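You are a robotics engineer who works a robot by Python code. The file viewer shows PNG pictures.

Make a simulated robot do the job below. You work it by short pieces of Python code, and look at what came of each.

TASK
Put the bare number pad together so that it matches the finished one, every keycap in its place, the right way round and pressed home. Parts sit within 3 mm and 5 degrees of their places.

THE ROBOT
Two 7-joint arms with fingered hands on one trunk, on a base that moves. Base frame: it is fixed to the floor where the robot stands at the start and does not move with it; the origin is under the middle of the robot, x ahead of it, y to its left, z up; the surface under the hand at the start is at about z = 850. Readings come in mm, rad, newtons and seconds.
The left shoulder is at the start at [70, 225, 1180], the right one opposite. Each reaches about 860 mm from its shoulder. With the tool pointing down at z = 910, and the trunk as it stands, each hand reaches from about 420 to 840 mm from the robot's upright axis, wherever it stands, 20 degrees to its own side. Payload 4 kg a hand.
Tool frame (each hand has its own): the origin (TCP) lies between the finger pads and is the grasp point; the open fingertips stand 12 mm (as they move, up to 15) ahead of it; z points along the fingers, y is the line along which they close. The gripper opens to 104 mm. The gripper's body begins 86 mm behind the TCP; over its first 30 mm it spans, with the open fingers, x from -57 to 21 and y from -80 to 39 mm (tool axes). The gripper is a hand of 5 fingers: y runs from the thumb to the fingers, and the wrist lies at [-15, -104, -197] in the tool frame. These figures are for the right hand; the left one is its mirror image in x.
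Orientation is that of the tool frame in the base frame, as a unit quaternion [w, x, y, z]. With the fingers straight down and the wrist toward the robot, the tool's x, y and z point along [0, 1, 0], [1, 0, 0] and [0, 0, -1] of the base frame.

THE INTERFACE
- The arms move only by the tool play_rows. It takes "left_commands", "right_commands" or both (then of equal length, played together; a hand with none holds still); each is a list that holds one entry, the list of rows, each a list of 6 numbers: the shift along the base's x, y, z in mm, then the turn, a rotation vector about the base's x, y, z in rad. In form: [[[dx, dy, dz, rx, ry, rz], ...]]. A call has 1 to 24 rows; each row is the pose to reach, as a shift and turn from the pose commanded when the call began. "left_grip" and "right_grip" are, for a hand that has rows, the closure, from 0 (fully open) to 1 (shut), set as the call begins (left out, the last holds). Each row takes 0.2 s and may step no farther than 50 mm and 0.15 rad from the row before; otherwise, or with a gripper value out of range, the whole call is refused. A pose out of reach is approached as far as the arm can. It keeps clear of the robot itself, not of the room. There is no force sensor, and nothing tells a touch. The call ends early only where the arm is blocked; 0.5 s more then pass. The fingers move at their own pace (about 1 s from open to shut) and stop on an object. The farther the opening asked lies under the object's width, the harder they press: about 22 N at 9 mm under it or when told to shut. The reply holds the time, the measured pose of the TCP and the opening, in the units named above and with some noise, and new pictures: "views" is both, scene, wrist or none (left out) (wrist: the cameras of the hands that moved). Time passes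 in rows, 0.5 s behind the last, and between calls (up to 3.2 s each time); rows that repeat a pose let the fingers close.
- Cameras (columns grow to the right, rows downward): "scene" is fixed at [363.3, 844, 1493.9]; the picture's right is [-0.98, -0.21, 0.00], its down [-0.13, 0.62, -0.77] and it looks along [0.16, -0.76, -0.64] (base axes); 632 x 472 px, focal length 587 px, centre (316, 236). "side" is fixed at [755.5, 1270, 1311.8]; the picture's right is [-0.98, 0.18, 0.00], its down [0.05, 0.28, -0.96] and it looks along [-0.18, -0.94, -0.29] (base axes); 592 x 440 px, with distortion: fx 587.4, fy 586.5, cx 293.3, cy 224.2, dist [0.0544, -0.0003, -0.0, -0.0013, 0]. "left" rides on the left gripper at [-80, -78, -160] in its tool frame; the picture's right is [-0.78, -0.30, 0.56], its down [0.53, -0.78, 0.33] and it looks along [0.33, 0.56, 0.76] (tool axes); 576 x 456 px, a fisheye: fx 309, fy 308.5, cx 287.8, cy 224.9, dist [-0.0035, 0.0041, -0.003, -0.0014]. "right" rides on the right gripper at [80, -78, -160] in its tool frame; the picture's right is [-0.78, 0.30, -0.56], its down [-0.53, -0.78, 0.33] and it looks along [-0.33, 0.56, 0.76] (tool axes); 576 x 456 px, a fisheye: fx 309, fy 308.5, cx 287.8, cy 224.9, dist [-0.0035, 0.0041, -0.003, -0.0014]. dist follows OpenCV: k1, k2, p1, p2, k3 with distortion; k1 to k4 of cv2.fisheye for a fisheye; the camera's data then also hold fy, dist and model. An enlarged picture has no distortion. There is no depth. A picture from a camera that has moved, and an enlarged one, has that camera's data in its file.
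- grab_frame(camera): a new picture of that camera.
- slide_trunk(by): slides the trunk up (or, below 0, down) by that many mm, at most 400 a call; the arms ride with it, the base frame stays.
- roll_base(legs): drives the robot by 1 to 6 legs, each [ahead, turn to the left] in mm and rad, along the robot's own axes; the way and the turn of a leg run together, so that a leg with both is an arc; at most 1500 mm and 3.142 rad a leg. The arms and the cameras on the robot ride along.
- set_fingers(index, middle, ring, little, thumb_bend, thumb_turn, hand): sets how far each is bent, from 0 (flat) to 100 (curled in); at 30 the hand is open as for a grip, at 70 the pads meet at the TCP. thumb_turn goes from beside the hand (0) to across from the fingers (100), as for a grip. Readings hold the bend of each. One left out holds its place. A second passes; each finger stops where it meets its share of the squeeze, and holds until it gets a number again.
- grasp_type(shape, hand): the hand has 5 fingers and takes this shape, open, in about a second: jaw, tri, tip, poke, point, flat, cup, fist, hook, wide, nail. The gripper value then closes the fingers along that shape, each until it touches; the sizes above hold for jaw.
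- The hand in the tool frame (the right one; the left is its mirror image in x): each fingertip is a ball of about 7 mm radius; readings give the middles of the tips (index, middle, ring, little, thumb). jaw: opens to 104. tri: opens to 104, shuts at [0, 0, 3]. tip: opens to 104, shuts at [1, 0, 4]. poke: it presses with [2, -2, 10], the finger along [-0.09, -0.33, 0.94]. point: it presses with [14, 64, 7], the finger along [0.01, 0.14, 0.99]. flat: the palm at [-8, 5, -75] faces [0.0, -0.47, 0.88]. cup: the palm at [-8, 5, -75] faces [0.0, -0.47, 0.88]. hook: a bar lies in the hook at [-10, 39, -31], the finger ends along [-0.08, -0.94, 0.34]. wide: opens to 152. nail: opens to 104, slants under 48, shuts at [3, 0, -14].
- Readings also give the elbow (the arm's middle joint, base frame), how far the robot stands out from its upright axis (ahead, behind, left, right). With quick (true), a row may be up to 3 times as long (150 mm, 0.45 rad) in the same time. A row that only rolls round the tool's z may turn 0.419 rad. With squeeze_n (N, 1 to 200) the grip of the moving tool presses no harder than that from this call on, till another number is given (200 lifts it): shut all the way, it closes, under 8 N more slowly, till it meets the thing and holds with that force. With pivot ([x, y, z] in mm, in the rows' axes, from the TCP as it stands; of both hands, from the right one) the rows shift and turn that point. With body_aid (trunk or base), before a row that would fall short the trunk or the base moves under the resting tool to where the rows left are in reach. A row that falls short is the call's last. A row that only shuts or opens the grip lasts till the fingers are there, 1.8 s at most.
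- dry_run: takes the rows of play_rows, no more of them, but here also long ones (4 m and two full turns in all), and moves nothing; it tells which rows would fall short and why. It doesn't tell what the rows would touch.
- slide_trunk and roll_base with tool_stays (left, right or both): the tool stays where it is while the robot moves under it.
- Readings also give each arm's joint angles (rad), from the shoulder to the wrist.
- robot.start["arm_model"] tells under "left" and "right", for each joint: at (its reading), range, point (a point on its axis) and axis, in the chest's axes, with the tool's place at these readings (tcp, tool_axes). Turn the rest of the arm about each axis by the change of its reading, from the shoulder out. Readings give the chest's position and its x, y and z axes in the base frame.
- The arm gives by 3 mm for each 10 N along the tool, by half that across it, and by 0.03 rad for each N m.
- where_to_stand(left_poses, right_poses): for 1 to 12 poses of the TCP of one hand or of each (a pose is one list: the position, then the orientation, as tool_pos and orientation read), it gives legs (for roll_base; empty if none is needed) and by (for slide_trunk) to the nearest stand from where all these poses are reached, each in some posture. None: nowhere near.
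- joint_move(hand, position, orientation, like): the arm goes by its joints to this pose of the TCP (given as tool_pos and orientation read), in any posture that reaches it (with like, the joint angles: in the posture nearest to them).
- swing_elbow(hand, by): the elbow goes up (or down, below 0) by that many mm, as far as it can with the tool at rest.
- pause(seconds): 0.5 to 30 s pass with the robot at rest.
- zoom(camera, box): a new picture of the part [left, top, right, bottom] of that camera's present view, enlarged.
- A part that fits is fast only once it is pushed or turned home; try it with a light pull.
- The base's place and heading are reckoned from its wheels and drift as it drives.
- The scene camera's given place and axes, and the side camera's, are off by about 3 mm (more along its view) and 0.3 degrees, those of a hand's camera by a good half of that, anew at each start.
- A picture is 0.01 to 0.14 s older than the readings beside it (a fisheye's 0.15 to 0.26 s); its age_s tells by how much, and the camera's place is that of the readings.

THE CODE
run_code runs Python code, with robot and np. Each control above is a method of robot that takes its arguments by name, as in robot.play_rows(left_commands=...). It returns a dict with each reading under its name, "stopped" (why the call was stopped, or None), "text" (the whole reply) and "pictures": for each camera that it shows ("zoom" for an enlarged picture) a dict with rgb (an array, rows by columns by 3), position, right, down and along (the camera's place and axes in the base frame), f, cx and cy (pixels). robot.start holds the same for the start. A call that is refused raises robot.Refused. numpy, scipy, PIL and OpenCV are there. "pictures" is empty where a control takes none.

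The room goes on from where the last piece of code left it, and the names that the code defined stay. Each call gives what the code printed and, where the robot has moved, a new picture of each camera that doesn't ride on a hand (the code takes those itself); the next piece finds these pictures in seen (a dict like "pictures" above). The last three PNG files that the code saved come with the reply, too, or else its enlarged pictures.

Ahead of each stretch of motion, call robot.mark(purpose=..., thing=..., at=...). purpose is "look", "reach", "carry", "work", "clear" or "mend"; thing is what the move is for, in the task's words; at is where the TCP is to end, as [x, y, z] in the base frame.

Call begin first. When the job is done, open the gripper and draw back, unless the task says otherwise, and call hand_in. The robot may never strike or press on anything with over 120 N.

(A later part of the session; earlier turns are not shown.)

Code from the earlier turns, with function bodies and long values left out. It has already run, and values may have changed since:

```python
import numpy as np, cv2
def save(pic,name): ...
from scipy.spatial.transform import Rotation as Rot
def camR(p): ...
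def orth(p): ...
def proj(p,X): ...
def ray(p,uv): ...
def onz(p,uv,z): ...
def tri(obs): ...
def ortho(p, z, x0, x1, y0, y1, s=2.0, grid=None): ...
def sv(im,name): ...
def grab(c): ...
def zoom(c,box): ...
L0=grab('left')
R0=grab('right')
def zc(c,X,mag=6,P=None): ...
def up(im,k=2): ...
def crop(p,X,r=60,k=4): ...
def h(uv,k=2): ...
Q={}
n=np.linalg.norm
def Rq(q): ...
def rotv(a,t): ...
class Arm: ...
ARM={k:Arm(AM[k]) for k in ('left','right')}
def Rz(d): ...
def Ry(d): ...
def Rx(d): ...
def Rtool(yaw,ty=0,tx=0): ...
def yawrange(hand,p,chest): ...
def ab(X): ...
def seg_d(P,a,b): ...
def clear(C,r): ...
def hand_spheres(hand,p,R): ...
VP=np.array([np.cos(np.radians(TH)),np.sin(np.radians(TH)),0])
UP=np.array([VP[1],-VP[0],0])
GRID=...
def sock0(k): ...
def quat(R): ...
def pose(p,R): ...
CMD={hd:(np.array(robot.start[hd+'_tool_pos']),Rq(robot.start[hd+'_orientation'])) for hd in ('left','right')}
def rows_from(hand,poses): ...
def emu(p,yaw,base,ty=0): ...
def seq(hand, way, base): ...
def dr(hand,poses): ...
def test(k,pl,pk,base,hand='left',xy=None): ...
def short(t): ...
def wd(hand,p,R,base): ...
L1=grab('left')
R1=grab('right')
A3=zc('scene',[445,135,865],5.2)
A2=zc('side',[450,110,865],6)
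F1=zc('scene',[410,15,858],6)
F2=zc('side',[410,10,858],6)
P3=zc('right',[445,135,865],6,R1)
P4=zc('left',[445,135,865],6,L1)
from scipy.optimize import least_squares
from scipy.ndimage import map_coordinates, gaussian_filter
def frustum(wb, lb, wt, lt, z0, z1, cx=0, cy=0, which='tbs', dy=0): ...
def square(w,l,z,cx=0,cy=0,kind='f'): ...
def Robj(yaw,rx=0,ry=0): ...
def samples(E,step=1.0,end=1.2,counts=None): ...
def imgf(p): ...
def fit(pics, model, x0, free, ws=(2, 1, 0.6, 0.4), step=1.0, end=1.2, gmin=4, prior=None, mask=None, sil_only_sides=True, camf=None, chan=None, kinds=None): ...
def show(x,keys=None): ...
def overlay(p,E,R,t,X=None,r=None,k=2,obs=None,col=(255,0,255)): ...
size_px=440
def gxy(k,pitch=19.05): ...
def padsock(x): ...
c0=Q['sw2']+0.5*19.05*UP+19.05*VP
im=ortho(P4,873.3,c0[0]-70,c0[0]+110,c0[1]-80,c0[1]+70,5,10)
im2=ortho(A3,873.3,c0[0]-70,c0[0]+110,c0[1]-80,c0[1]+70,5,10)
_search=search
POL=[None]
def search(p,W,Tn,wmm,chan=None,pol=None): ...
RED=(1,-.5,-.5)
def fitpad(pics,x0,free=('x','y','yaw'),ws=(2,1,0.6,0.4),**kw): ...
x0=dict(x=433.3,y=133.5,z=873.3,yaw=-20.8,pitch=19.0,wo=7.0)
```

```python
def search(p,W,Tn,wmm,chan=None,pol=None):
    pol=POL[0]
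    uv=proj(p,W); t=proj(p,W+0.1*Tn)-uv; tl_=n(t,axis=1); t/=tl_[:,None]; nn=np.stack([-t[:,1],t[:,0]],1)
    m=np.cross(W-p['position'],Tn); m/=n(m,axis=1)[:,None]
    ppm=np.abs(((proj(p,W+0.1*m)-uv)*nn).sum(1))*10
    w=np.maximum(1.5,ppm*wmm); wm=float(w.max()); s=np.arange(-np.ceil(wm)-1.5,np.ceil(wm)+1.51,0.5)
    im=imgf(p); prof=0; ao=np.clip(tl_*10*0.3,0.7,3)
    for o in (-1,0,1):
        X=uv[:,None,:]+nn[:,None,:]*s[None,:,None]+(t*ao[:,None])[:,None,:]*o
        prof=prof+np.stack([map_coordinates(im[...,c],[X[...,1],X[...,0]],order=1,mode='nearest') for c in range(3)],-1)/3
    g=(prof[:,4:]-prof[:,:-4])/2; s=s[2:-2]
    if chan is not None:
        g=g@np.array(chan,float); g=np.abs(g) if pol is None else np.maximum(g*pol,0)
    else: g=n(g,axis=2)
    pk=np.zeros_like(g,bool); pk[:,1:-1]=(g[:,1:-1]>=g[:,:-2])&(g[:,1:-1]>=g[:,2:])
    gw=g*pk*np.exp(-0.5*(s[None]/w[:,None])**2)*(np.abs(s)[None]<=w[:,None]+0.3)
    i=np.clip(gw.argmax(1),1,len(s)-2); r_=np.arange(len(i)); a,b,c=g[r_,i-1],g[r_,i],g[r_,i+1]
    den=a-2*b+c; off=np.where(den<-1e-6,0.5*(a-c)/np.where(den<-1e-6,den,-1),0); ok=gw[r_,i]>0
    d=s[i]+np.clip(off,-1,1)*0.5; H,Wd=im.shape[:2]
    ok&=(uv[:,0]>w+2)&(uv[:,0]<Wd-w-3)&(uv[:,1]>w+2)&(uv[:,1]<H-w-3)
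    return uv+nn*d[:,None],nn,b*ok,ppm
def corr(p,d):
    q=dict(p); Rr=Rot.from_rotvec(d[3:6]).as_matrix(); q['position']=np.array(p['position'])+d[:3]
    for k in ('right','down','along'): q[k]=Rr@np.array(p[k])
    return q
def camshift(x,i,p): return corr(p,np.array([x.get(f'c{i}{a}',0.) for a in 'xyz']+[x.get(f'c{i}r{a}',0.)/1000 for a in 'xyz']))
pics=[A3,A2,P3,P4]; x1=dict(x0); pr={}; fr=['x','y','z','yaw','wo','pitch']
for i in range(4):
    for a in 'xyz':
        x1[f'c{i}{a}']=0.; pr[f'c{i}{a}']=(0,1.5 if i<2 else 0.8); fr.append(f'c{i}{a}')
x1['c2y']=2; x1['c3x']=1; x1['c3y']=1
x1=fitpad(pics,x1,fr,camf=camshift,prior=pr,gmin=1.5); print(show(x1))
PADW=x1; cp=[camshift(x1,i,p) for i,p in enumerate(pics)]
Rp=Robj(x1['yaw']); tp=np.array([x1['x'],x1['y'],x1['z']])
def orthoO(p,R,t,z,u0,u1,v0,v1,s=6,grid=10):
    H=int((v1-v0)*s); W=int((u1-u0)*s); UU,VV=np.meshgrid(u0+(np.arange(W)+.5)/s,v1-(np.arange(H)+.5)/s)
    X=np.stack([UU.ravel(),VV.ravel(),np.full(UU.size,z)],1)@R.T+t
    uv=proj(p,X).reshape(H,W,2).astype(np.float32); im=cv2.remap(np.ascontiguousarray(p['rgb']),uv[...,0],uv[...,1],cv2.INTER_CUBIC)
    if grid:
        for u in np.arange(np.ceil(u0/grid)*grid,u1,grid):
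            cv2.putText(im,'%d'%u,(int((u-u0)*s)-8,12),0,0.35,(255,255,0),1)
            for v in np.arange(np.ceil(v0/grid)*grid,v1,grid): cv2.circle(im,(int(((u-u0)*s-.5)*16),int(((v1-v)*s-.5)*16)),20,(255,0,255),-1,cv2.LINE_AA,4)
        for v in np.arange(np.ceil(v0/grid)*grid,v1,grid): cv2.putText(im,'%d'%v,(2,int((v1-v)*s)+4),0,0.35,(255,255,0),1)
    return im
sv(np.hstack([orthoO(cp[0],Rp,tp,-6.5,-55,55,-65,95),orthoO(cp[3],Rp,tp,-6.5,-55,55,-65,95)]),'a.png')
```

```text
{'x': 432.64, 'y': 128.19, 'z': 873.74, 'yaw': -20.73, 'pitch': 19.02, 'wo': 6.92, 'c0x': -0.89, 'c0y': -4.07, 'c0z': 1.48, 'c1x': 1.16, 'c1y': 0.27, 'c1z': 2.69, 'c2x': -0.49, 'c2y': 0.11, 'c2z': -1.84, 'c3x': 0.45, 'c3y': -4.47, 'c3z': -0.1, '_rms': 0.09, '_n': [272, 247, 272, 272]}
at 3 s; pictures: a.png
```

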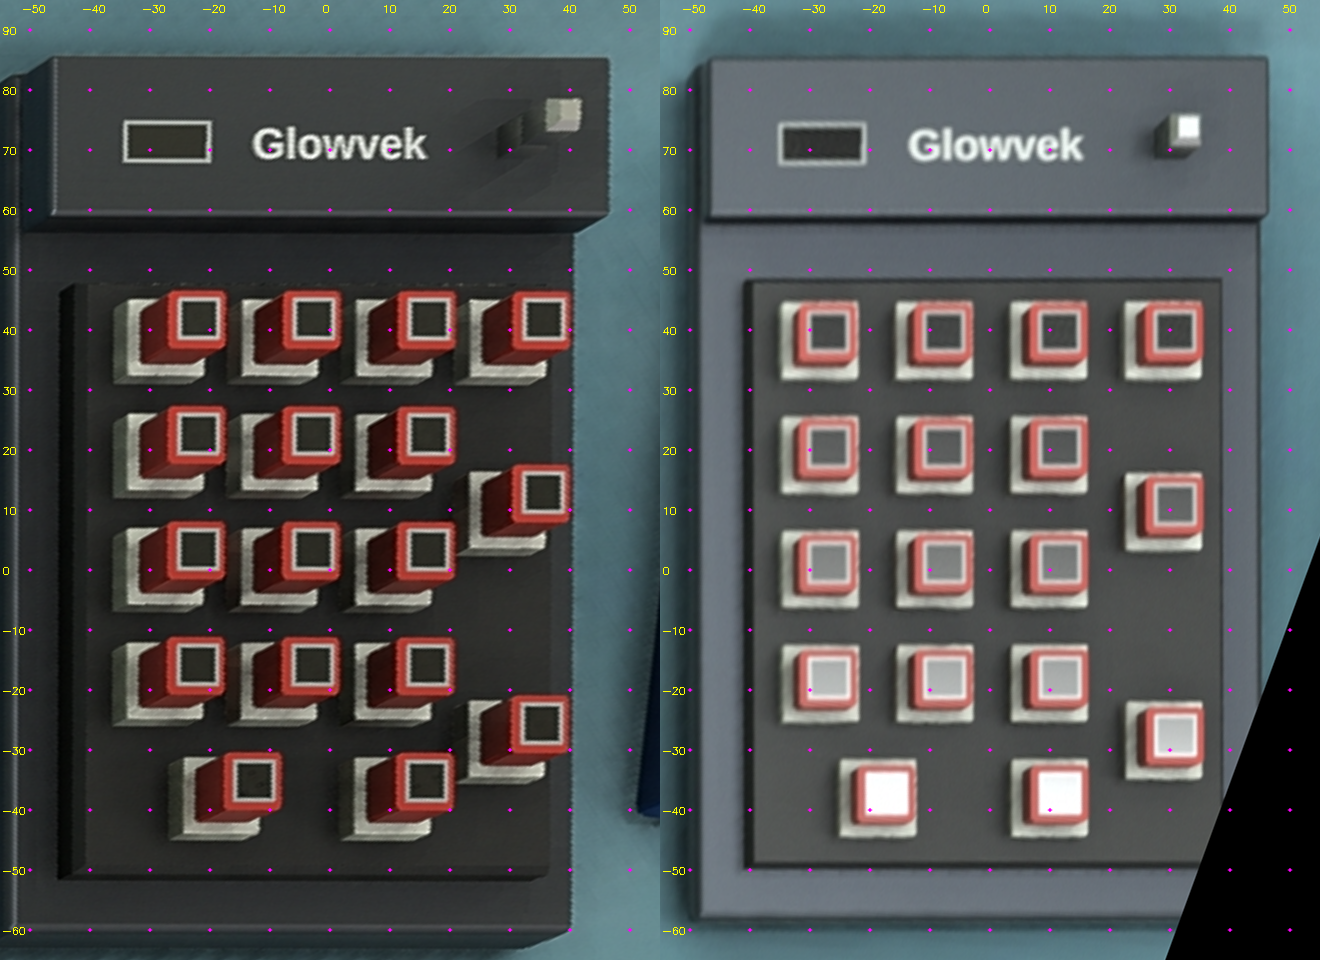

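```python
pics=[A3,A2,P4]; x1=dict(x0); pr={}; fr=['x','y','z','yaw','wo','pitch']
for i in range(3):
    for a in 'xyz':
        x1[f'c{i}{a}']=0.; pr[f'c{i}{a}']=(0,1.5 if i<2 else 1.0); fr.append(f'c{i}{a}')
x1['c2x']=1; x1['c2y']=1
x1=fitpad(pics,x1,fr,camf=camshift,prior=pr,gmin=1.5); print(show(x1))
PADW=x1; cp=[camshift(x1,i,p) for i,p in enumerate(pics)]
Rp=Robj(x1['yaw']); tp=np.array([x1['x'],x1['y'],x1['z']])
def box(w,l,z0,z1,cx,cy,which): return frustum(w,l,w,l,z0,z1,cx,cy,which)
ms={
'plate':(lambda x:(box(x['w'],x['l'],x['z']-2.2,x['z'],x['u'],x['v'],'t'),Rp,tp),dict(w=78.5,l=97.5,z=-10,u=0,v=0)),
'head':(lambda x:(box(x['w'],x['l'],x['z']-6,x['z'],x['u'],x['v'],'t'),Rp,tp),dict(w=93,l=26,z=-6.5,u=0,v=72)),
'slot':(lambda x:(square(x['w'],x['l'],x['z'],x['u'],x['v']),Rp,tp),dict(w=15,l=7.3,z=-6.5,u=-27.5,v=71.3)),
'shaft':(lambda x:(square(x['w'],x['l'],x['z'],x['u'],x['v']),Rp,tp),dict(w=3.6,l=3.6,z=2,u=30.7,v=72)),
'red':(lambda x:(sum([box(x['w'],x['l'],-6,x['z'],*gxy(k,19.05),'t') for k in ('Num','7','4','1','0')],[]),Rp,tp),dict(w=9.5,l=9.5,z=0,u=0,v=0)),
'white':(lambda x:(sum([box(x['w'],x['l'],-10,x['z'],*gxy(k,19.05),'t')[1:3] for k in ('Num','7','4','1','0','.','Enter')],[]),Rp,tp),dict(w=12.5,l=12.5,z=-6.5,u=0,v=0)),
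}
for k,(m,xx) in ms.items():
    fr=['w','l','z','u','v'] if k not in('red','white') else ['w','l','z']
    xx=fit(cp,m,xx,fr,ws=(0.8,0.5,0.3),gmin=1.5,step=0.7,end=0.6); print(k,show(xx))
    if k=='shaft': sv(np.hstack([overlay(p,*m(xx),X=tp+Rp@[30.7,72,0],r=10) for p in cp]),'a.png')
def framem(x):
    E=box(x['w'],x['l'],0,x['h'],0,0,'tb')
    for a,b,n1,n2,k in box(x['wi'],x['li'],0,x['h'],x.get('iu',0),x.get('iv',0),'t'): E.append((a,b,n1,n1,'i'))
    return E,Robj(x['yaw'],x.get('rx',0),x.get('ry',0)),np.array([x['x'],x['y'],x['z']])
cF=[corr(p,np.r_[[x1[f'c{i}{a}'] for a in 'xyz'],0,0,0]) for i,p in enumerate([F1,F2])]
sv(ortho(cF[0],860,330,500,-90,100,5,10),'b.png')
```

```text
{'x': 432.57, 'y': 133.59, 'z': 875.63, 'yaw': -20.68, 'pitch': 18.93, 'wo': 6.91, 'c0x': -0.64, 'c0y': -1.92, 'c0z': 0.52, 'c1x': -0.38, 'c1y': 0.51, 'c1z': 2.59, 'c2x': 0.55, 'c2y': 0.05, 'c2z': -0.75, '_rms': 0.09, '_n': [272, 246, 272]}
plate {'w': 79.49, 'l': 98.81, 'z': -9.77, 'u': 0.21, 'v': 0.02, '_rms': 0.09, '_n': [421, 468, 331]}
head {'w': 92.61, 'l': 26.45, 'z': -6.82, 'u': 0.34, 'v': 72.12, '_rms': 0.08, '_n': [332, 329, 332]}
slot {'w': 13.88, 'l': 6.52, 'z': -6.89, 'u': -27.12, 'v': 71.53, '_rms': 0.16, '_n': [54, 54, 54]}
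shaft {'w': 3.35, 'l': 2.65, 'z': 2.33, 'u': 29.92, 'v': 71.2, '_rms': 0.06, '_n': [10, 9, 10]}
red {'w': 9.14, 'l': 9.69, 'z': -0.25, 'u': 0.0, 'v': 0.0, '_rms': 0.18, '_n': [220, 219, 161]}
white {'w': 12.42, 'l': 12.58, 'z': -5.64, 'u': 0.0, 'v': 0.0, '_rms': 0.15, '_n': [224, 222, 224]}
at 3 s; pictures: a.png, b.png
```

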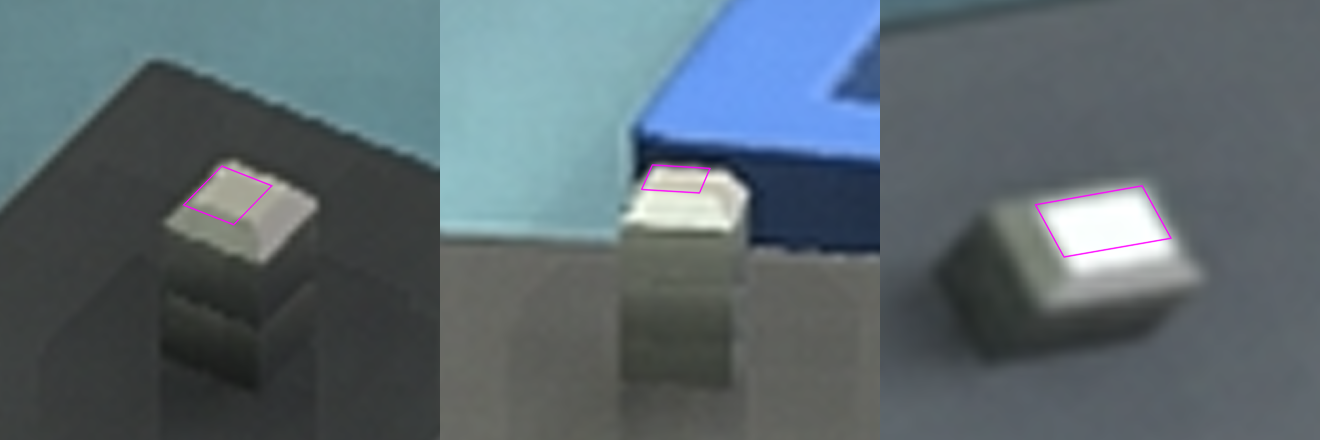

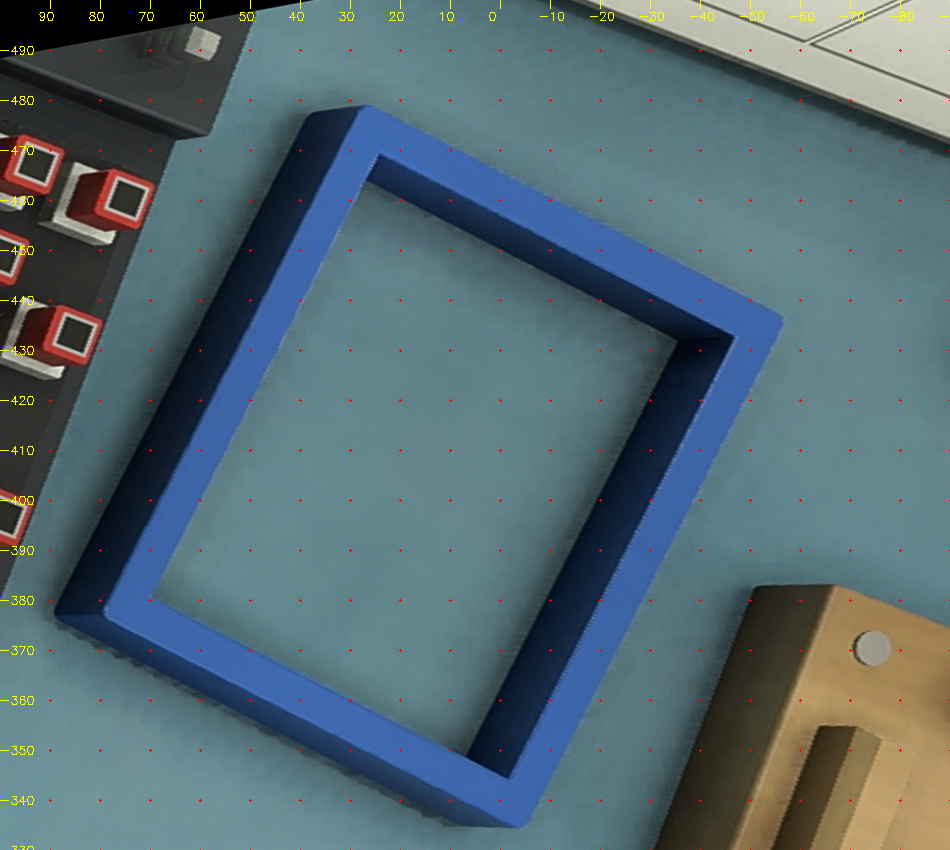

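```python
xf=dict(x=407,y=12,z=850.7,yaw=-27,w=95,l=115,wi=80.5,li=99.3,h=9.5)
xf=fit([F1,F2],framem,xf,['x','y','z','yaw','w','l','wi','li','h'],ws=(2,1,.6,.4),gmin=2,step=2,end=3); print(show(xf))
robot.mark(purpose='reach',thing='number pad parts',at=[634,-45,1294])
r=robot.roll_base(legs=[[170,0]],tool_stays='right'); print(r['text'])
```

```text
{'x': 407.3, 'y': 13.04, 'z': 850.93, 'yaw': -27.06, 'w': 95.06, 'l': 115.39, 'wi': 80.21, 'li': 99.65, 'h': 8.41, '_rms': 0.1, '_n': [458, 430]}
t: 7.1
left_tool_pos: [642.7, 406.1, 1269.6]
left_orientation: [0.0, 0.707, 0.708, 0.0]
left_grip_width: 103.5
left_shape: jaw
left_bend: [30.0, 30.0, 30.0, 30.0, 30.0, 97.0]
left_fingertips: [[-6.5, 57.8, 2.7], [11.3, 58.6, 4.1], [27.2, 60.3, -0.7], [43.4, 56.5, -19.0], [0.6, -59.1, 1.6]]
left_joint angles: [0.478, 1.274, -0.007, 2.051, 1.23, -1.552, 0.459]
left_elbow: [302.6, 539.9, 1307.4]
right_tool_pos: [632.4, -45.6, 1295.1]
right_orientation: [0.001, 0.707, 0.708, 0.0]
right_grip_width: 103.3
right_shape: jaw
right_bend: [30.0, 30.0, 30.0, 30.0, 30.0, 97.0]
right_fingertips: [[7.2, 57.9, 3.1], [-11.7, 58.5, 3.4], [-28.3, 59.0, -1.0], [-42.7, 57.9, -18.7], [-0.2, -59.5, 1.5]]
right_joint angles: [1.555, 0.45, -1.171, 2.115, -2.061, 1.915, -1.686]
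right_elbow: [545.6, -349.3, 1385.6]
trunk travel left (down, up): [-877.0, 63.0]
robot x, y, heading: [170.0, 2.1, -0.0]
stands out: [548.0, 270.0, 616.0, 423.0]
chest position: [169.9, -0.5, 1382.3]
chest axes: [[1.0, 0.0012, 0.0004], [-0.0012, 1.0, -0.0001], [-0.0004, 0.0001, 1.0]]
at 7 s; pictures: scene, side
```

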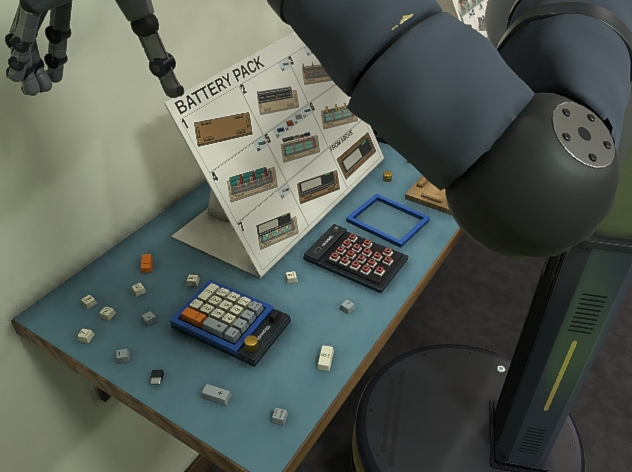

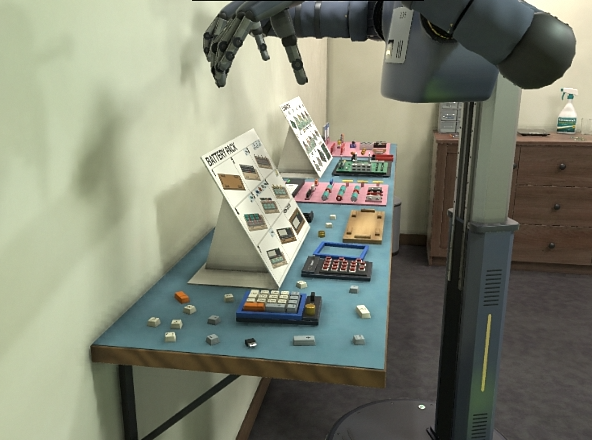

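```python
from scipy.interpolate import CubicSpline, PchipInterpolator
BASE=(170,0,0,201)
ST={'left':np.array([643.3,405.8,1269.5,0,0,0.]),'right':np.array([633.2,-45.6,1295.,0,0,0.])}   # commanded x,y,z,yaw,ty,tx
LAST={'r':r}; LOG=[]
def PR(s): return np.array(s[:3],float),Rtool(s[3],s[4],s[5])
def sync():
    for hd in ST: CMD[hd]=PR(ST[hd])
sync()
def path(hand,way,vmax=42.,wmax=7.6,ease=True,nmin=1,start=None):
    # smooth curve through the waypoints (x,y,z,yaw,ty,tx), cut into rows with a soft start and stop
    Wp=np.array([ST[hand] if start is None else start]+[np.r_[w,np.zeros(6-len(w))] for w in way],float)
    def cost(d): return np.maximum(n(d[:,:3],axis=1)/vmax,n(d[:,3:],axis=1)/wmax)
    c=np.maximum(cost(np.diff(Wp,axis=0)),1e-3)**0.75; u=np.r_[0,np.cumsum(c)]
    f=PchipInterpolator(u,Wp,axis=0); uu=np.linspace(0,u[-1],600); Pd=f(uu); sc=np.r_[0,np.cumsum(cost(np.diff(Pd,axis=0)))]; Ltot=sc[-1]
    for m in range(max(nmin,1),200):
        w=np.ones(m)
        if ease and m>=3: w[0]=0.55; w[-1]=0.4
        if ease and m>=6: w[0]=0.45; w[1]=0.85; w[-2]=0.7; w[-1]=0.3
        if w.sum()>=Ltot: break
    s=np.cumsum(w)/w.sum()*Ltot
    return np.array([[np.interp(t,sc,Pd[:,j]) for j in range(6)] for t in s])
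def check(hand,rows,dry=True):
    cl=np.array([clear(*hand_spheres(hand,*PR(s))) for s in rows]); d=[wd(hand,*PR(s),BASE) for s in rows]
    out=f'rows {len(rows)} sign {cl[:,0].min():.0f} wall {cl[:,1].min():.0f} wrist {min(d):.0f}..{max(d):.0f}'
    if dry:
        rr=rows if len(rows)<=24 else rows[np.round(np.linspace(0,len(rows)-1,24)).astype(int)]
        out+=' | '+dr(hand,[PR(s) for s in rr])[0]
    return out
def play(left=None,right=None,**kw):
    sets={k:np.array(v,float) for k,v in (('left',left),('right',right)) if v is not None}
    m=max(len(v) for v in sets.values())
    for k in sets: sets[k]=np.vstack([sets[k]]+[sets[k][-1:]]*(m-len(sets[k])))
    nch=int(np.ceil(m/24)); cut=np.round(np.linspace(0,m,nch+1)).astype(int)
    for a,b in zip(cut[:-1],cut[1:]):
        args={k+'_commands':[rows_from(k,[PR(s) for s in v[a:b]])] for k,v in sets.items()}
        r=robot.play_rows(**args,**kw); LAST['r']=r; kw={k:v for k,v in kw.items() if not k.endswith('_grip')}
        for k,v in sets.items(): ST[k]=v[b-1].copy()
        sync(); LOG.append((r['t'],{k:(ST[k].copy(),r[k+'_tool_pos'],r[k+'_orientation']) for k in sets}))
        if r['stopped'] or 'short' in r['text']: print('STOPPED',r['text']); raise RuntimeError('stopped')
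    return r
def rep(hand,r=None):
    r=r or LAST['r']; p,R=CMD[hand]; e=np.degrees(Rot.from_matrix(Rq(r[hand+'_orientation'])@R.T).as_rotvec())
    print(f"t {r['t']} {hand} cmd {ST[hand].round(1)} err {(np.array(r[hand+'_tool_pos'])-p).round(1)} rot {e.round(2)} w {r[hand+'_grip_width']} tips {r[hand+'_fingertips'][0]} {r[hand+'_fingertips'][4]} chest z {r['chest position'][2]} q {r[hand+'_joint angles']}")
rows=path('right',[(565,15,1180,15),(490,25,1030,42),(409,11,925,63)])
print(check('right',rows)); print(rows.round(0))
for y,c in [(63,(407,13,862)),(69.3,(433,133,873))]: print(check('right',np.vstack([rows[::2],[[*c,y,0,0]]])))
```

```text
rows 13 sign 69 wall 69 wrist 286..344 | right hand would fall short: row 10, 11, 12, 13 (row 10: joint 5 at its end (1 is at the shoulder); short by 15.0 mm and 0.035 rad; another posture of the arm reaches the last pose; with body_aid the robot looks for a place from which the rows are in reach)
[[ 6.250e+02 -3.600e+01  1.282e+03  1.000e+00  0.000e+00  0.000e+00]
 [ 6.100e+02 -1.800e+01  1.258e+03  4.000e+00  0.000e+00  0.000e+00]
 [ 5.920e+02 -0.000e+00  1.227e+03  8.000e+00  0.000e+00  0.000e+00]
 [ 5.730e+02  1.200e+01  1.195e+03  1.300e+01  0.000e+00  0.000e+00]
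 [ 5.540e+02  1.700e+01  1.160e+03  1.800e+01  0.000e+00  0.000e+00]
 [ 5.370e+02  2.100e+01  1.124e+03  2.400e+01  0.000e+00  0.000e+00]
 [ 5.210e+02  2.300e+01  1.088e+03  3.100e+01  0.000e+00  0.000e+00]
 [ 5.030e+02  2.500e+01  1.052e+03  3.800e+01  0.000e+00  0.000e+00]
 [ 4.820e+02  2.500e+01  1.018e+03  4.400e+01  0.000e+00  0.000e+00]
 [ 4.600e+02  2.200e+01  9.850e+02  5.100e+01  0.000e+00  0.000e+00]
 [ 4.350e+02  1.800e+01  9.540e+02  5.700e+01  0.000e+00  0.000e+00]
 [ 4.170e+02  1.300e+01  9.340e+02  6.100e+01  0.000e+00  0.000e+00]
 [ 4.090e+02  1.100e+01  9.250e+02  6.300e+01  0.000e+00  0.000e+00]]
rows 8 sign 51 wall 69 wrist 286..375 | right hand would fall short: row 6, 7, 8 (row 6: joint 5 at its end (1 is at the shoulder); short by 55.0 mm and 0.14 rad; another posture of the arm reaches the last pose; with body_aid the robot looks for a place from which the rows are in reach)
rows 8 sign 69 wall 69 wrist 286..437 | right hand would fall short: row 6, 7, 8 (row 6: joint 5 at its end (1 is at the shoulder); short by 55.0 mm and 0.14 rad; another posture of the arm reaches the last pose; with body_aid the robot looks for a place from which the rows are in reach)
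at 7 s; pictures: scene, side
```

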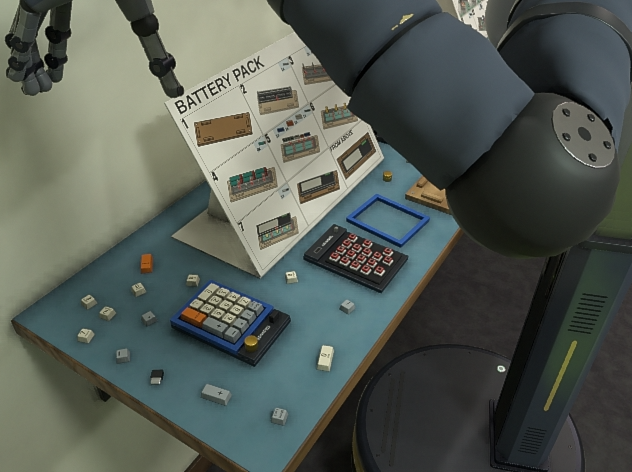

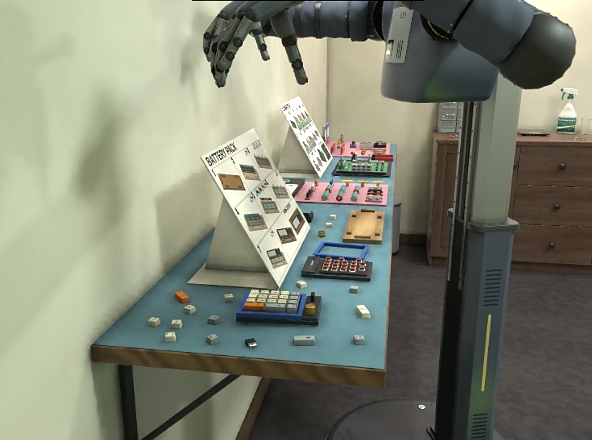

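```python
CH=np.array([170,0,1381.])
rng=np.random.default_rng(0)
def sols(hand,p,R,N=14):
    A=ARM[hand]; out={}
    for i in range(N):
        q=np.array([rng.uniform(-.5,1.5),rng.uniform(0,1.5),rng.uniform(-1,1),rng.uniform(1,2.3),rng.uniform(-2.5,2.5),rng.choice([-1.2,1.2]),rng.uniform(-2.5,2.5)])
        q,e1,e2=A.ik(np.array(p)-CH,R,q,70,center=0.15,margin=0.02)
        if e1<1 and e2<0.01:
            mg=np.minimum(q-A.lim[:,0],A.lim[:,1]-q); m=np.delete(mg,3).min(); b=(int(np.sign(q[5])),int(np.sign(q[4])),int(np.sign(q[6])))
            if b not in out or m>out[b][0]: out[b]=(m,q)
    return out
jobs={'frame':((407,13,862),63),'frameP':((433,133,873),69),'knob0':((424,-120,862),0),'knob60':((424,-120,862),60),'knobP':((490,80,885),60),'knobP0':((490,80,885),0),'dot':((384,-192,864),-2),'dot88':((384,-192,864),88),'4':((356,-266,864),68),'4b':((356,-266,864),-22),'1':((442,-352,864),3),'pad-21':((430,150,885),-21),'pad69':((430,150,885),69),'pad159':((430,150,885),159)}
for k,(p,y) in jobs.items():
    o=sols('right',p,Rtool(y)); print(k,y,round(wd('right',p,Rtool(y),BASE)))
    for b,(m,q) in sorted(o.items()): print('    ',b,round(m,2),q.round(2))
```

```text
frame 63 375
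     (-1, 1, -1) 0.79 [-0.21  0.39 -0.87  2.02  0.2  -0.95 -0.2 ]
     (-1, 1, 1) 0.9 [-0.02  0.5  -1.1   2.02  0.16 -0.91  0.06]
frameP 69 436
     (-1, 1, -1) 0.5 [ 0.02  0.1  -1.05  1.77  0.17 -1.06 -0.17]
     (-1, 1, 1) 0.63 [ 0.48  0.22 -1.55  1.77  0.24 -0.95  0.42]
knob0 0 343
     (-1, -1, 1) 0.64 [-0.51  0.44 -0.68  2.14 -0.54 -1.05  0.96]
     (1, 1, -1) 0.25 [-0.36  0.57 -0.87  2.14  2.61  1.16 -1.99]
knob60 60 353
     (-1, 1, -1) 1.02 [-0.13  0.86 -0.9   2.1   0.42 -0.67 -0.05]
     (-1, 1, 1) 1.11 [-0.04  0.9  -1.01  2.1   0.37 -0.64  0.07]
     (1, -1, -1) 0.02 [ 0.08  0.94 -1.16  2.1  -2.84  0.62 -2.94]
     (1, -1, 1) 0.32 [-0.55  0.28 -0.21  2.1  -2.54  1.05  2.27]
knobP 60 420
     (-1, 1, -1) 0.58 [ 0.05  0.18 -0.93  1.84  0.22 -1.08 -0.1 ]
     (-1, 1, 1) 0.77 [ 0.58  0.37 -1.53  1.84  0.27 -0.94  0.55]
knobP0 0 441
     (-1, -1, 1) 0.43 [ 0.03  0.03 -1.14  1.75 -0.55 -1.46  1.13]
     (1, -1, -1) 0.22 [ 1.19 -0.18 -2.32  1.75 -2.63  1.49 -0.75]
     (1, 1, -1) 0.29 [-0.2  -0.11 -0.91  1.75  2.42  1.29 -2.25]
dot -2 323
     (-1, -1, -1) 0.22 [-0.93 -0.09 -0.03  2.21 -0.08 -0.63 -0.  ]
     (-1, -1, 1) 0.79 [-0.12  0.97 -1.3   2.21 -0.57 -1.22  1.65]
     (1, 1, -1) 0.3 [-0.37  0.9  -1.    2.21  2.56  1.13 -1.65]
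dot88 88 363
     (-1, 1, -1) 1.12 [-0.03  1.12 -0.99  2.07  1.14 -0.58 -0.94]
     (1, -1, -1) 0.02 [ 1.11  1.06 -2.37  2.07 -2.84  0.15 -2.9 ]
     (1, -1, 1) 0.79 [-0.36  0.95 -0.54  2.07 -2.01  0.81  2.04]
4 68 362
     (-1, -1, 1) 0.13 [ 1.04 -0.24  2.44  2.07 -0.76 -1.76  2.8 ]
     (-1, 1, -1) 1.18 [ 0.05  1.39 -1.32  2.07  0.48 -0.09 -0.04]
     (1, -1, 1) 0.51 [-0.64  1.25 -0.51  2.07 -1.95  0.28  2.26]
     (1, 1, -1) 0.43 [ 0.78  1.37 -2.14  2.07  2.29  0.13 -1.76]
4b -22 320
     (-1, -1, 1) 0.69 [-0.46  1.03 -0.99  2.22 -0.62 -1.27  1.9 ]
     (1, 1, -1) 0.35 [-0.58  0.98 -0.84  2.22  2.51  1.22 -1.32]
1 3 366
     (-1, -1, 1) 0.69 [-0.46  1.32 -0.71  2.05 -0.44 -0.61  1.69]
     (-1, 1, -1) 0.43 [-0.64  0.03  0.48  2.05  0.64 -0.92 -0.59]
     (1, -1, -1) 0.07 [-0.82  0.6   0.13  2.05 -2.75  0.59 -2.93]
     (1, -1, 1) 0.29 [-0.55 -0.11  0.59  2.05 -2.5   1.03  2.39]
     (1, 1, -1) 0.27 [ 0.28  1.4  -1.55  2.05  2.59  0.7  -1.19]
pad-21 -21 506
     (-1, -1, 1) 0.14 [-0.04 -0.26 -1.26  1.45 -0.77 -1.69  1.54]
     (1, -1, -1) 0.05 [ 0.82 -0.35 -2.08  1.45 -2.67  1.83 -0.71]
     (1, 1, -1) 0.12 [-0.12 -0.28 -1.19  1.45  2.28  1.63 -1.65]
pad69 69 437
     (-1, 1, -1) 0.49 [ 0.1   0.09 -1.15  1.77  0.16 -1.08 -0.04]
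     (-1, 1, 1) 0.58 [ 0.54  0.18 -1.61  1.77  0.25 -0.99  0.49]
pad159 159 547
     (-1, 1, -1) 0.29 [ 0.66 -0.12 -1.41  1.23  1.28 -1.44 -1.54]
     (1, -1, 1) 0.29 [ 0.78 -0.11 -1.58  1.23 -1.69  1.31  1.63]
at 7 s; pictures: none, as the robot has not moved
```

```python
q0=np.array(LAST['r']['right_joint angles']); A=ARM['right']
print(A.fk(q0)[0]+CH)
for tgt in [(409,11,950,63),(430,0,1000,55),(450,-20,1050,50)]:
    qt,e1,e2=A.ik(np.array(tgt[:3])-CH,Rtool(tgt[3]),[0.1,0.6,-1.1,2.1,0.16,-0.9,0.06],80,center=0.1); print(tgt,qt.round(2),round(e1,2))
    for f in np.linspace(0,1,11):
        p,R,Ps,As=A.fk(q0+(qt-q0)*f,True); p=p+CH; a=A.fk(q0)[0]+CH
        print('  ',round(f,1),p.round(),R[:,2].round(2),np.round(clear(*hand_spheres('right',p,R))),'off line',seg_d(p[None],a,np.array(tgt[:3],float)).round(),'elbow',(Ps[3]+CH).round())
```

```text
[ 632.75084651  -45.92460336 1294.55631267]
(409, 11, 950, 63) [ 0.08  0.53 -1.13  2.29  0.21 -1.18  0.16] 0.0
   0.0 [ 633.  -46. 1295.] [ 0.  0. -1.] [167.  59.] off line [0.] elbow [ 545. -352. 1384.]
   0.1 [ 566.   25. 1246.] [-0.35  0.32 -0.88] [132. 127.] off line [67.] elbow [ 541. -355. 1339.]
   0.2 [ 492.   82. 1246.] [-0.65  0.56 -0.51] [156. 153.] off line [144.] elbow [ 531. -357. 1296.]
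   0.3 [ 444.  119. 1286.] [-0.71  0.71  0.01] [194. 155.] off line [213.] elbow [ 514. -360. 1255.]
   0.4 [ 444.  135. 1335.] [-0.46  0.74  0.49] [183. 155.] off line [248.] elbow [ 492. -362. 1217.]
   0.5 [ 488.  134. 1359.] [0.03 0.69 0.73] [141. 154.] off line [235.] elbow [ 464. -364. 1182.]
   0.6 [ 550.  122. 1333.] [0.55 0.58 0.6 ] [102. 182.] off line [187.] elbow [ 432. -367. 1153.]
   0.7 [ 594.  101. 1253.] [0.88 0.45 0.17] [120. 187.] off line [139.] elbow [ 396. -369. 1128.]
   0.8 [ 589.   76. 1139.] [ 0.87  0.31 -0.39] [ 79. 188.] off line [111.] elbow [ 357. -372. 1109.]
   0.9 [ 524.   47. 1027.] [ 0.53  0.16 -0.84] [ 73. 219.] off line [76.] elbow [ 316. -374. 1096.]
   1.0 [409.  11. 950.] [-0.  0. -1.] [ 92. 291.] off line [0.] elbow [ 273. -377. 1089.]
(430, 0, 1000, 55) [ 0.12  0.5  -1.05  2.41  0.2  -1.37  0.27] 0.01
   0.0 [ 633.  -46. 1295.] [ 0.  0. -1.] [167.  59.] off line [0.] elbow [ 545. -352. 1384.]
   0.1 [ 562.   31. 1252.] [-0.35  0.34 -0.88] [139. 132.] off line [75.] elbow [ 542. -354. 1341.]
   0.2 [ 484.   90. 1261.] [-0.65  0.59 -0.49] [172. 161.] off line [159.] elbow [ 532. -355. 1298.]
   0.3 [ 434.  124. 1311.] [-0.7   0.71  0.06] [217. 165.] off line [233.] elbow [ 517. -357. 1258.]
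   0.4 [ 436.  134. 1371.] [-0.44  0.7   0.56] [204. 164.] off line [268.] elbow [ 496. -358. 1220.]
   0.5 [ 483.  126. 1402.] [0.07 0.62 0.78] [171. 163.] off line [251.] elbow [ 470. -360. 1186.]
   0.6 [ 550.  108. 1379.] [0.6  0.49 0.63] [132. 192.] off line [194.] elbow [ 439. -361. 1155.]
   0.7 [ 599.   86. 1301.] [0.91 0.37 0.17] [147. 178.] off line [133.] elbow [ 405. -363. 1130.]
   0.8 [ 599.   61. 1189.] [ 0.88  0.25 -0.4 ] [ 93. 176.] off line [98.] elbow [ 367. -365. 1110.]
   0.9 [ 538.   34. 1077.] [ 0.53  0.13 -0.84] [ 83. 198.] off line [67.] elbow [ 327. -366. 1095.]
   1.0 [ 430.    0. 1000.] [-0. -0. -1.] [ 95. 264.] off line [0.] elbow [ 285. -368. 1086.]
(450, -20, 1050, 50) [ 0.46  0.61 -1.2   2.46  0.34 -1.47  0.6 ] 21.7
   0.0 [ 633.  -46. 1295.] [ 0.  0. -1.] [167.  59.] off line [0.] elbow [ 545. -352. 1384.]
   0.1 [ 563.   30. 1258.] [-0.33  0.35 -0.88] [144. 132.] off line [77.] elbow [ 542. -357. 1351.]
   0.2 [ 486.   86. 1270.] [-0.62  0.61 -0.49] [177. 162.] off line [160.] elbow [ 534. -362. 1319.]
   0.3 [ 437.  120. 1321.] [-0.67  0.74  0.05] [225. 166.] off line [234.] elbow [ 524. -366. 1288.]
   0.4 [ 436.  131. 1381.] [-0.4   0.75  0.53] [223. 162.] off line [270.] elbow [ 510. -371. 1258.]
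   0.5 [ 482.  126. 1413.] [0.1  0.68 0.72] [184. 166.] off line [257.] elbow [ 493. -375. 1230.]
   0.6 [ 547.  111. 1394.] [0.61 0.58 0.55] [151. 195.] off line [204.] elbow [ 473. -380. 1205.]
   0.7 [ 596.   88. 1322.] [0.89 0.45 0.08] [165. 181.] off line [141.] elbow [ 451. -385. 1183.]
   0.8 [ 601.   60. 1216.] [ 0.83  0.31 -0.47] [109. 172.] off line [101.] elbow [ 426. -389. 1163.]
   0.9 [ 553.   22. 1110.] [ 0.47  0.14 -0.87] [ 80. 177.] off line [69.] elbow [ 400. -393. 1146.]
   1.0 [ 461.  -27. 1033.] [-0.02 -0.04 -1.  ] [ 77. 222.] off line [22.] elbow [ 372. -398. 1132.]
at 7 s; pictures: none, as the robot has not moved
```

```python
def ikq(hand,p,R,like,it=60):
    # IK nearest to 'like'
    A=ARM[hand]; q=np.array(like,float); p=np.array(p,float)-CH
    for k in range(it):
        pc,Rc,Ps,As=A.fk(q,True); e=np.r_[(p-pc)/300,Rot.from_matrix(R@Rc.T).as_rotvec()]
        J=np.vstack([np.cross(As,pc-Ps).T/300,As.T]); Ji=J.T@np.linalg.inv(J@J.T+1e-5*np.eye(6))
        dq=Ji@e+(np.eye(7)-Ji@J)@(np.array(like)-q)*0.3*(k<it-8); m=np.abs(dq).max()
        q=q+dq*min(1,0.3/max(m,1e-9))
    return q,n(A.fk(q)[0]-p)
def jsim(hand,q0,qt,N=21):
    A=ARM[hand]; a=A.fk(q0)[0]+CH; b=A.fk(qt)[0]+CH; P=[];C=[];Z=[]
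    for f in np.linspace(0,1,N):
        p,R=A.fk(q0+(qt-q0)*f); p=p+CH; P.append(p); Cs,rs=hand_spheres(hand,p,R); C.append(clear(Cs,rs)); Z.append((Cs[:,2]-rs).min())
    P=np.array(P); return seg_d(P,a,b).max(),np.array(C).min(0),min(Z),n(np.diff(P,axis=0),axis=1).sum(),P
for tgt in [(422,-122,930,70),(422,-122,930,85),(410,-130,950,80),(409,11,930,63),(400,-60,940,70)]:
    for like in ([0.1,1.3,-1.4,2.1,0.5,-0.2,0.],[0.6,1.2,-1.8,2.1,0.0,-0.4,0.5],[0.9,0.9,-2.0,2.1,0.,-0.6,0.6],[0.0,0.9,-1.,2.1,0.4,-0.6,0.]):
        qt,e=ikq('right',tgt[:3],Rtool(tgt[3]),like); o=jsim('right',q0,qt)
        print(tgt,qt.round(2),round(e,1),'off %.0f'%o[0],o[1].round(),'low %.0f len %.0f'%(o[2],o[3]))
```

```text
(422, -122, 930, 70) [ 0.33  1.07 -1.3   2.29  0.53 -0.69  0.07] 0.0 off 196 [21. 59.] low 920 len 812
(422, -122, 930, 70) [ 0.8   1.07 -1.84  2.29  0.33 -0.58  0.44] 0.0 off 186 [32. 59.] low 920 len 692
(422, -122, 930, 70) [ 0.99  1.03 -2.06  2.29  0.21 -0.56  0.62] 0.0 off 180 [32. 59.] low 920 len 646
(422, -122, 930, 70) [ 0.1   1.02 -1.04  2.29  0.61 -0.76 -0.09] 0.0 off 201 [ 8. 59.] low 920 len 878
(422, -122, 930, 85) [ 0.52  1.07 -1.43  2.24  0.87 -0.66 -0.33] 0.0 off 204 [10. 59.] low 920 len 875
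(422, -122, 930, 85) [ 1.14  0.99 -2.16  2.24  0.58 -0.43  0.17] 0.0 off 191 [38. 59.] low 920 len 698
(422, -122, 930, 85) [ 1.31  0.91 -2.37  2.24  0.35 -0.36  0.48] 0.0 off 182 [38. 59.] low 920 len 626
(422, -122, 930, 85) [ 0.24  1.02 -1.11  2.24  0.92 -0.79 -0.48] 0.0 off 207 [-5. 59.] low 920 len 946
(410, -130, 950, 80) [ 0.45  1.13 -1.38  2.34  0.75 -0.68 -0.18] 0.0 off 201 [30. 59.] low 940 len 838
(410, -130, 950, 80) [ 1.    1.11 -1.99  2.34  0.55 -0.52  0.18] 0.0 off 189 [53. 59.] low 940 len 706
(410, -130, 950, 80) [ 1.23  1.04 -2.26  2.34  0.36 -0.46  0.44] 0.0 off 181 [53. 59.] low 940 len 636
(410, -130, 950, 80) [ 0.18  1.09 -1.08  2.34  0.81 -0.77 -0.31] 0.0 off 205 [14. 59.] low 940 len 903
(409, 11, 930, 63) [ 0.21  0.58 -1.28  2.23  0.18 -1.09  0.3 ] 0.0 off 236 [70. 59.] low 920 len 886
(409, 11, 930, 63) [ 0.59  0.61 -1.68  2.23  0.14 -1.03  0.68] 0.0 off 230 [82. 59.] low 920 len 786
(409, 11, 930, 63) [ 0.76  0.58 -1.86  2.23  0.11 -1.01  0.85] 0.0 off 229 [82. 59.] low 920 len 749
(409, 11, 930, 63) [ 0.03  0.52 -1.1   2.23  0.2  -1.12  0.11] 0.0 off 242 [55. 59.] low 920 len 945
(400, -60, 940, 70) [ 0.27  0.87 -1.3   2.34  0.36 -0.91  0.18] 0.0 off 216 [61. 59.] low 930 len 842
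(400, -60, 940, 70) [ 0.7   0.88 -1.77  2.34  0.23 -0.82  0.55] 0.0 off 208 [74. 59.] low 930 len 731
(400, -60, 940, 70) [ 0.88  0.84 -1.97  2.34  0.15 -0.8   0.72] 0.0 off 205 [74. 59.] low 930 len 689
(400, -60, 940, 70) [ 0.07  0.81 -1.08  2.34  0.41 -0.97  0.  ] 0.0 off 223 [45. 59.] low 930 len 906
at 7 s; pictures: none, as the robot has not moved
```

```python
robot.mark(purpose='reach',thing='knob',at=[412,-128,945])
r=robot.grasp_type(shape='tri',hand='right'); print(r['right_fingertips'],r['right_bend'],r['right_grip_width'])
tgt=np.array([412,-128,945,80,0,0.]); qt,e=ikq('right',tgt[:3],Rtool(80),[1.23,1.04,-2.26,2.34,0.36,-0.46,0.44]); print(qt.round(2),jsim('right',q0,qt)[:4])
r=robot.joint_move(hand='right',position=list(tgt[:3]),orientation=quat(Rtool(80)),like=[float(v) for v in qt]); LAST['r']=r
ST['right']=tgt.copy(); sync(); print(r['text']); rep('right')
R2=grab('right'); sv(up(R2['rgb']),'a.png')
```

```text
[[9.1, 57.7, 2.9], [-9.6, 58.4, 3.6], [-24.7, -7.0, -52.0], [-37.8, -9.4, -55.9], [-0.2, -59.5, 1.5]] [31.0, 30.0, 93.0, 93.0, 30.0, 97.0] 102.0
[ 1.21  1.02 -2.25  2.32  0.36 -0.46  0.45] (np.float64(181.0025881627849), array([49.28102972, 59.08117932]), np.float64(935.0000000000002), np.float64(637.7446609169526))
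t: 11.8
left_tool_pos: [641.8, 405.9, 1269.7]
left_orientation: [0.0, 0.707, 0.708, 0.0]
left_grip_width: 103.5
left_shape: jaw
left_bend: [30.0, 30.0, 30.0, 30.0, 30.0, 97.0]
left_fingertips: [[-6.5, 57.8, 2.7], [11.3, 58.6, 4.1], [27.2, 60.3, -0.7], [43.4, 56.5, -19.0], [0.6, -59.1, 1.6]]
left_joint angles: [0.482, 1.276, -0.009, 2.051, 1.23, -1.552, 0.459]
left_elbow: [303.0, 540.5, 1303.9]
right_tool_pos: [412.6, -128.1, 943.2]
right_orientation: [0.0, 0.086, 0.996, 0.001]
right_grip_width: 102.0
right_shape: tri
right_bend: [31.0, 30.0, 95.0, 96.0, 30.0, 97.0]
right_fingertips: [[9.1, 57.7, 2.9], [-9.6, 58.4, 3.6], [-24.8, -7.4, -55.1], [-35.2, -7.7, -61.2], [0.5, -59.3, 2.3]]
right_joint angles: [1.159, 1.04, -2.196, 2.32, 0.4, -0.468, 0.387]
right_elbow: [399.9, -503.4, 1299.0]
trunk travel left (down, up): [-877.0, 63.0]
robot x, y, heading: [170.0, 2.1, -0.0]
stands out: [549.0, 270.0, 616.0, 574.0]
chest position: [170.3, -0.6, 1381.2]
chest axes: [[1.0, 0.0012, -0.0001], [-0.0012, 1.0, -0.0001], [0.0001, 0.0001, 1.0]]
t 11.8 right cmd [ 412. -128.  945.   80.    0.    0.] err [ 0.6 -0.1 -1.8] rot [ 0.11 -0.01  0.13] w 102.0 tips [9.1, 57.7, 2.9] [0.5, -59.3, 2.3] chest z 1381.2 q [1.159, 1.04, -2.196, 2.32, 0.4, -0.468, 0.387]
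at 12 s; pictures: scene, side, a.png
```

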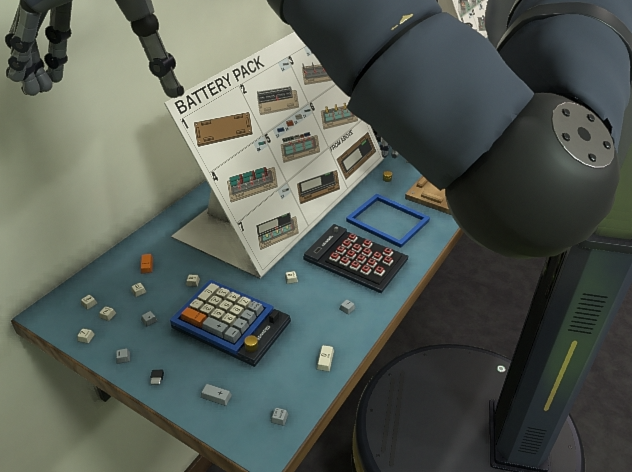

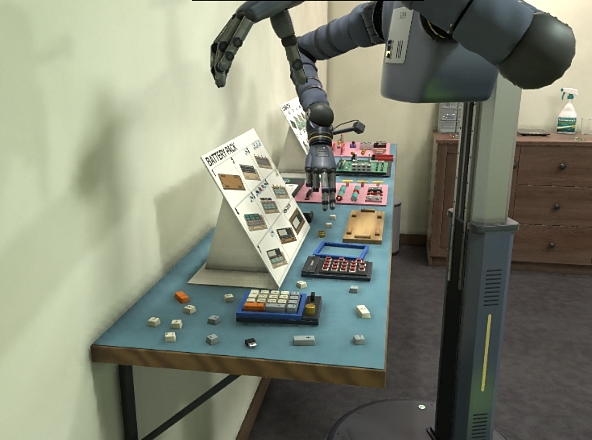

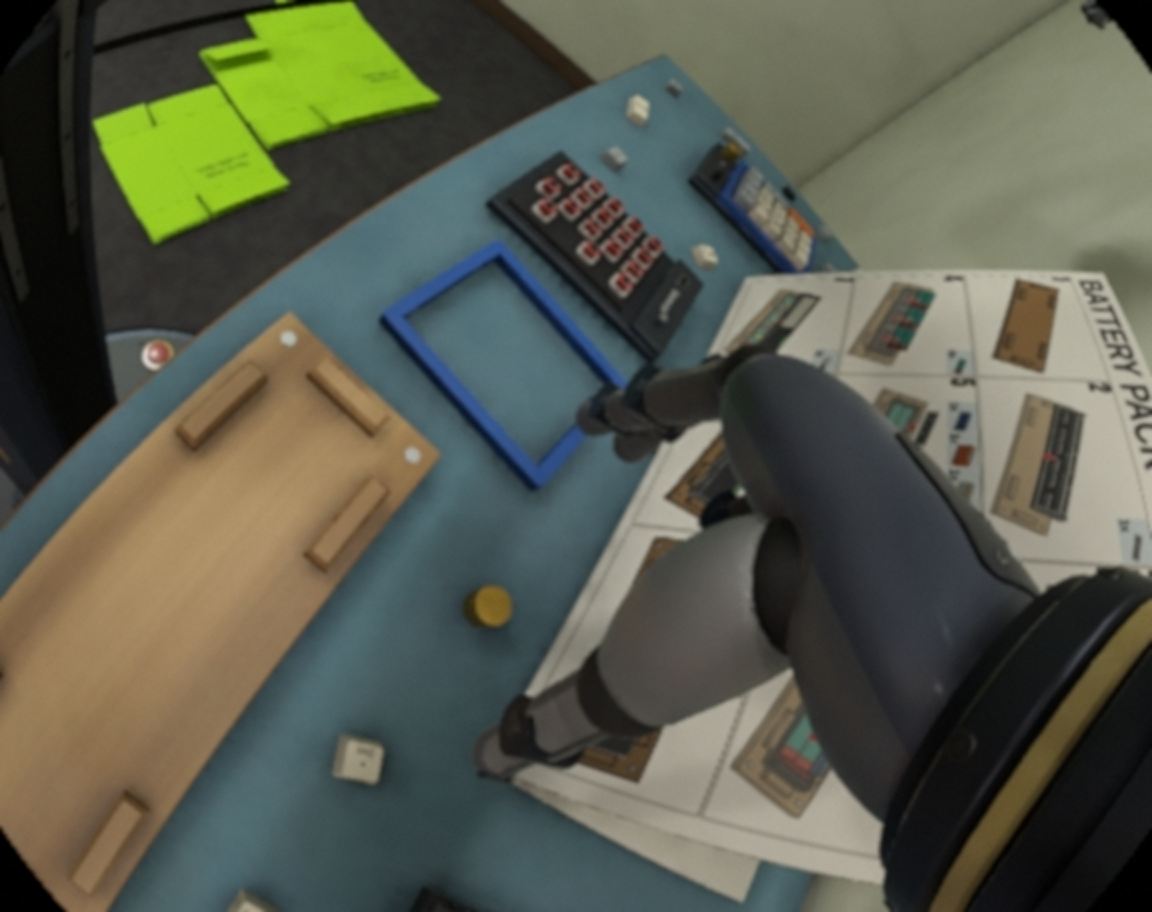

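```python
def hz(hand,X,mag=5,P=None): return zc(hand,X,mag,P)
def cyl(r_,z0,z1,N=24,which='tb'):
    a=np.linspace(0,2*np.pi,N+1); E=[]; u_=np.array([0,0,1.])
    rr=r_/np.cos(np.pi/N)*(1-0.33*(1-np.cos(np.pi/N)))
    for i in range(N):
        m=(a[i]+a[i+1])/2; nn=np.array([np.cos(m),np.sin(m),0]); P=lambda t,z:np.array([rr*np.cos(t),rr*np.sin(t),z])
        if 't' in which: E.append((P(a[i],z1),P(a[i+1],z1),u_,nn,'t'))
        if 'b' in which: E.append((P(a[i],z0),P(a[i+1],z0),nn,-u_,'b'))
    return E
def knobm(x): return cyl(x['rt'],0,x['h'],which='t')+cyl(x['r'],0,x['h'],which='b'),Robj(90,x.get('rx',0),x.get('ry',0)),np.array([x['x'],x['y'],x['z']])
K1=hz('right',[424,-118,858],6,R2); K2=zc('scene',[424,-118,858],6); K3=zc('side',[424,-118,858],6)
xk=dict(x=424.3,y=-117,z=850.7,r=8.3,rt=8.2,h=13)
YEL=(0.5,0.3,-0.8)
xa=fit([K2,K3],knobm,xk,['x','y','z','r','rt','h'],ws=(3,2,1,.6),gmin=1.5,step=0.8,end=0.4); print(show(xa))
xb=fit([K1],knobm,xa,['x','y','r','rt'],ws=(3,2,1,.6),gmin=1.,step=0.8,end=0.4); print(show(xb))
sv(np.hstack([overlay(p,*knobm(x),X=[x['x'],x['y'],858],r=16) for p,x in ((K2,xa),(K3,xa),(K1,xb))]),'a.png')
PP=hz('right',[433,133,873],4,R2)
xp=fitpad([PP],dict(x0,x=433.3,y=131.5),('x','y','yaw'),ws=(3,2,1,.5),gmin=1.); print(show(xp))
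FF=hz('right',[407,13,858],2.5,R2)
xq=fit([FF],framem,xf,['x','y','z','yaw'],ws=(3,2,1,.6),gmin=1.5,step=2,end=3); print(show(xq))
def tipsW(hand,r=None):
    r=r or LAST['r']; return np.array(r[hand+'_fingertips'])@Rq(r[hand+'_orientation']).T+np.array(r[hand+'_tool_pos'])
CAMT={'right':(np.array([80,-78,-160.]),np.array([[-0.78,0.30,-0.56],[-0.53,-0.78,0.33],[-0.33,0.56,0.76]])),'left':(np.array([-80,-78,-160.]),np.array([[-0.78,-0.30,0.56],[0.53,-0.78,0.33],[0.33,0.56,0.76]]))}
def draw_tips(p,T,idx=(0,1,4),im=None):
    im=p['rgb'].copy() if im is None else im
    for i in idx:
        v=T[i]-p['position']; v/=n(v); a=np.cross(v,[0,0,1.]); a/=n(a); b=np.cross(v,a); t=np.linspace(0,2*np.pi,40)[:,None]
        q=proj(p,T[i]+7*(a*np.cos(t)+b*np.sin(t))); cv2.polylines(im,[(q*16).astype(np.int32)],True,(255,0,0),1,cv2.LINE_AA,4)
    return im
T=tipsW('right'); ims=[draw_tips(hz('right',T[i],5,R2),T) for i in (0,4)]
sv(np.hstack(ims),'b.png')
ps=zc('side',T[0],6); sv(up(draw_tips(ps,T)),'c.png')
```

```text
{'x': 423.66, 'y': -120.27, 'z': 849.95, 'r': 8.71, 'rt': 8.82, 'h': 13.66, '_rms': 0.11, '_n': [70, 72]}
{'x': 425.84, 'y': -123.04, 'z': 849.95, 'r': 7.61, 'rt': 7.81, 'h': 13.66, '_rms': 0.19, '_n': [43]}
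{'x': 436.7, 'y': 129.99, 'z': 873.3, 'yaw': -20.6, 'pitch': 19.0, 'wo': 7.0, '_rms': 0.34, '_n': [266]}
{'x': 404.11, 'y': 7.09, 'z': 855.6, 'yaw': -26.81, 'w': 95.06, 'l': 115.39, 'wi': 80.21, 'li': 99.65, 'h': 8.41, '_rms': 0.13, '_n': [310]}
at 12 s; pictures: a.png, b.png, c.png
```

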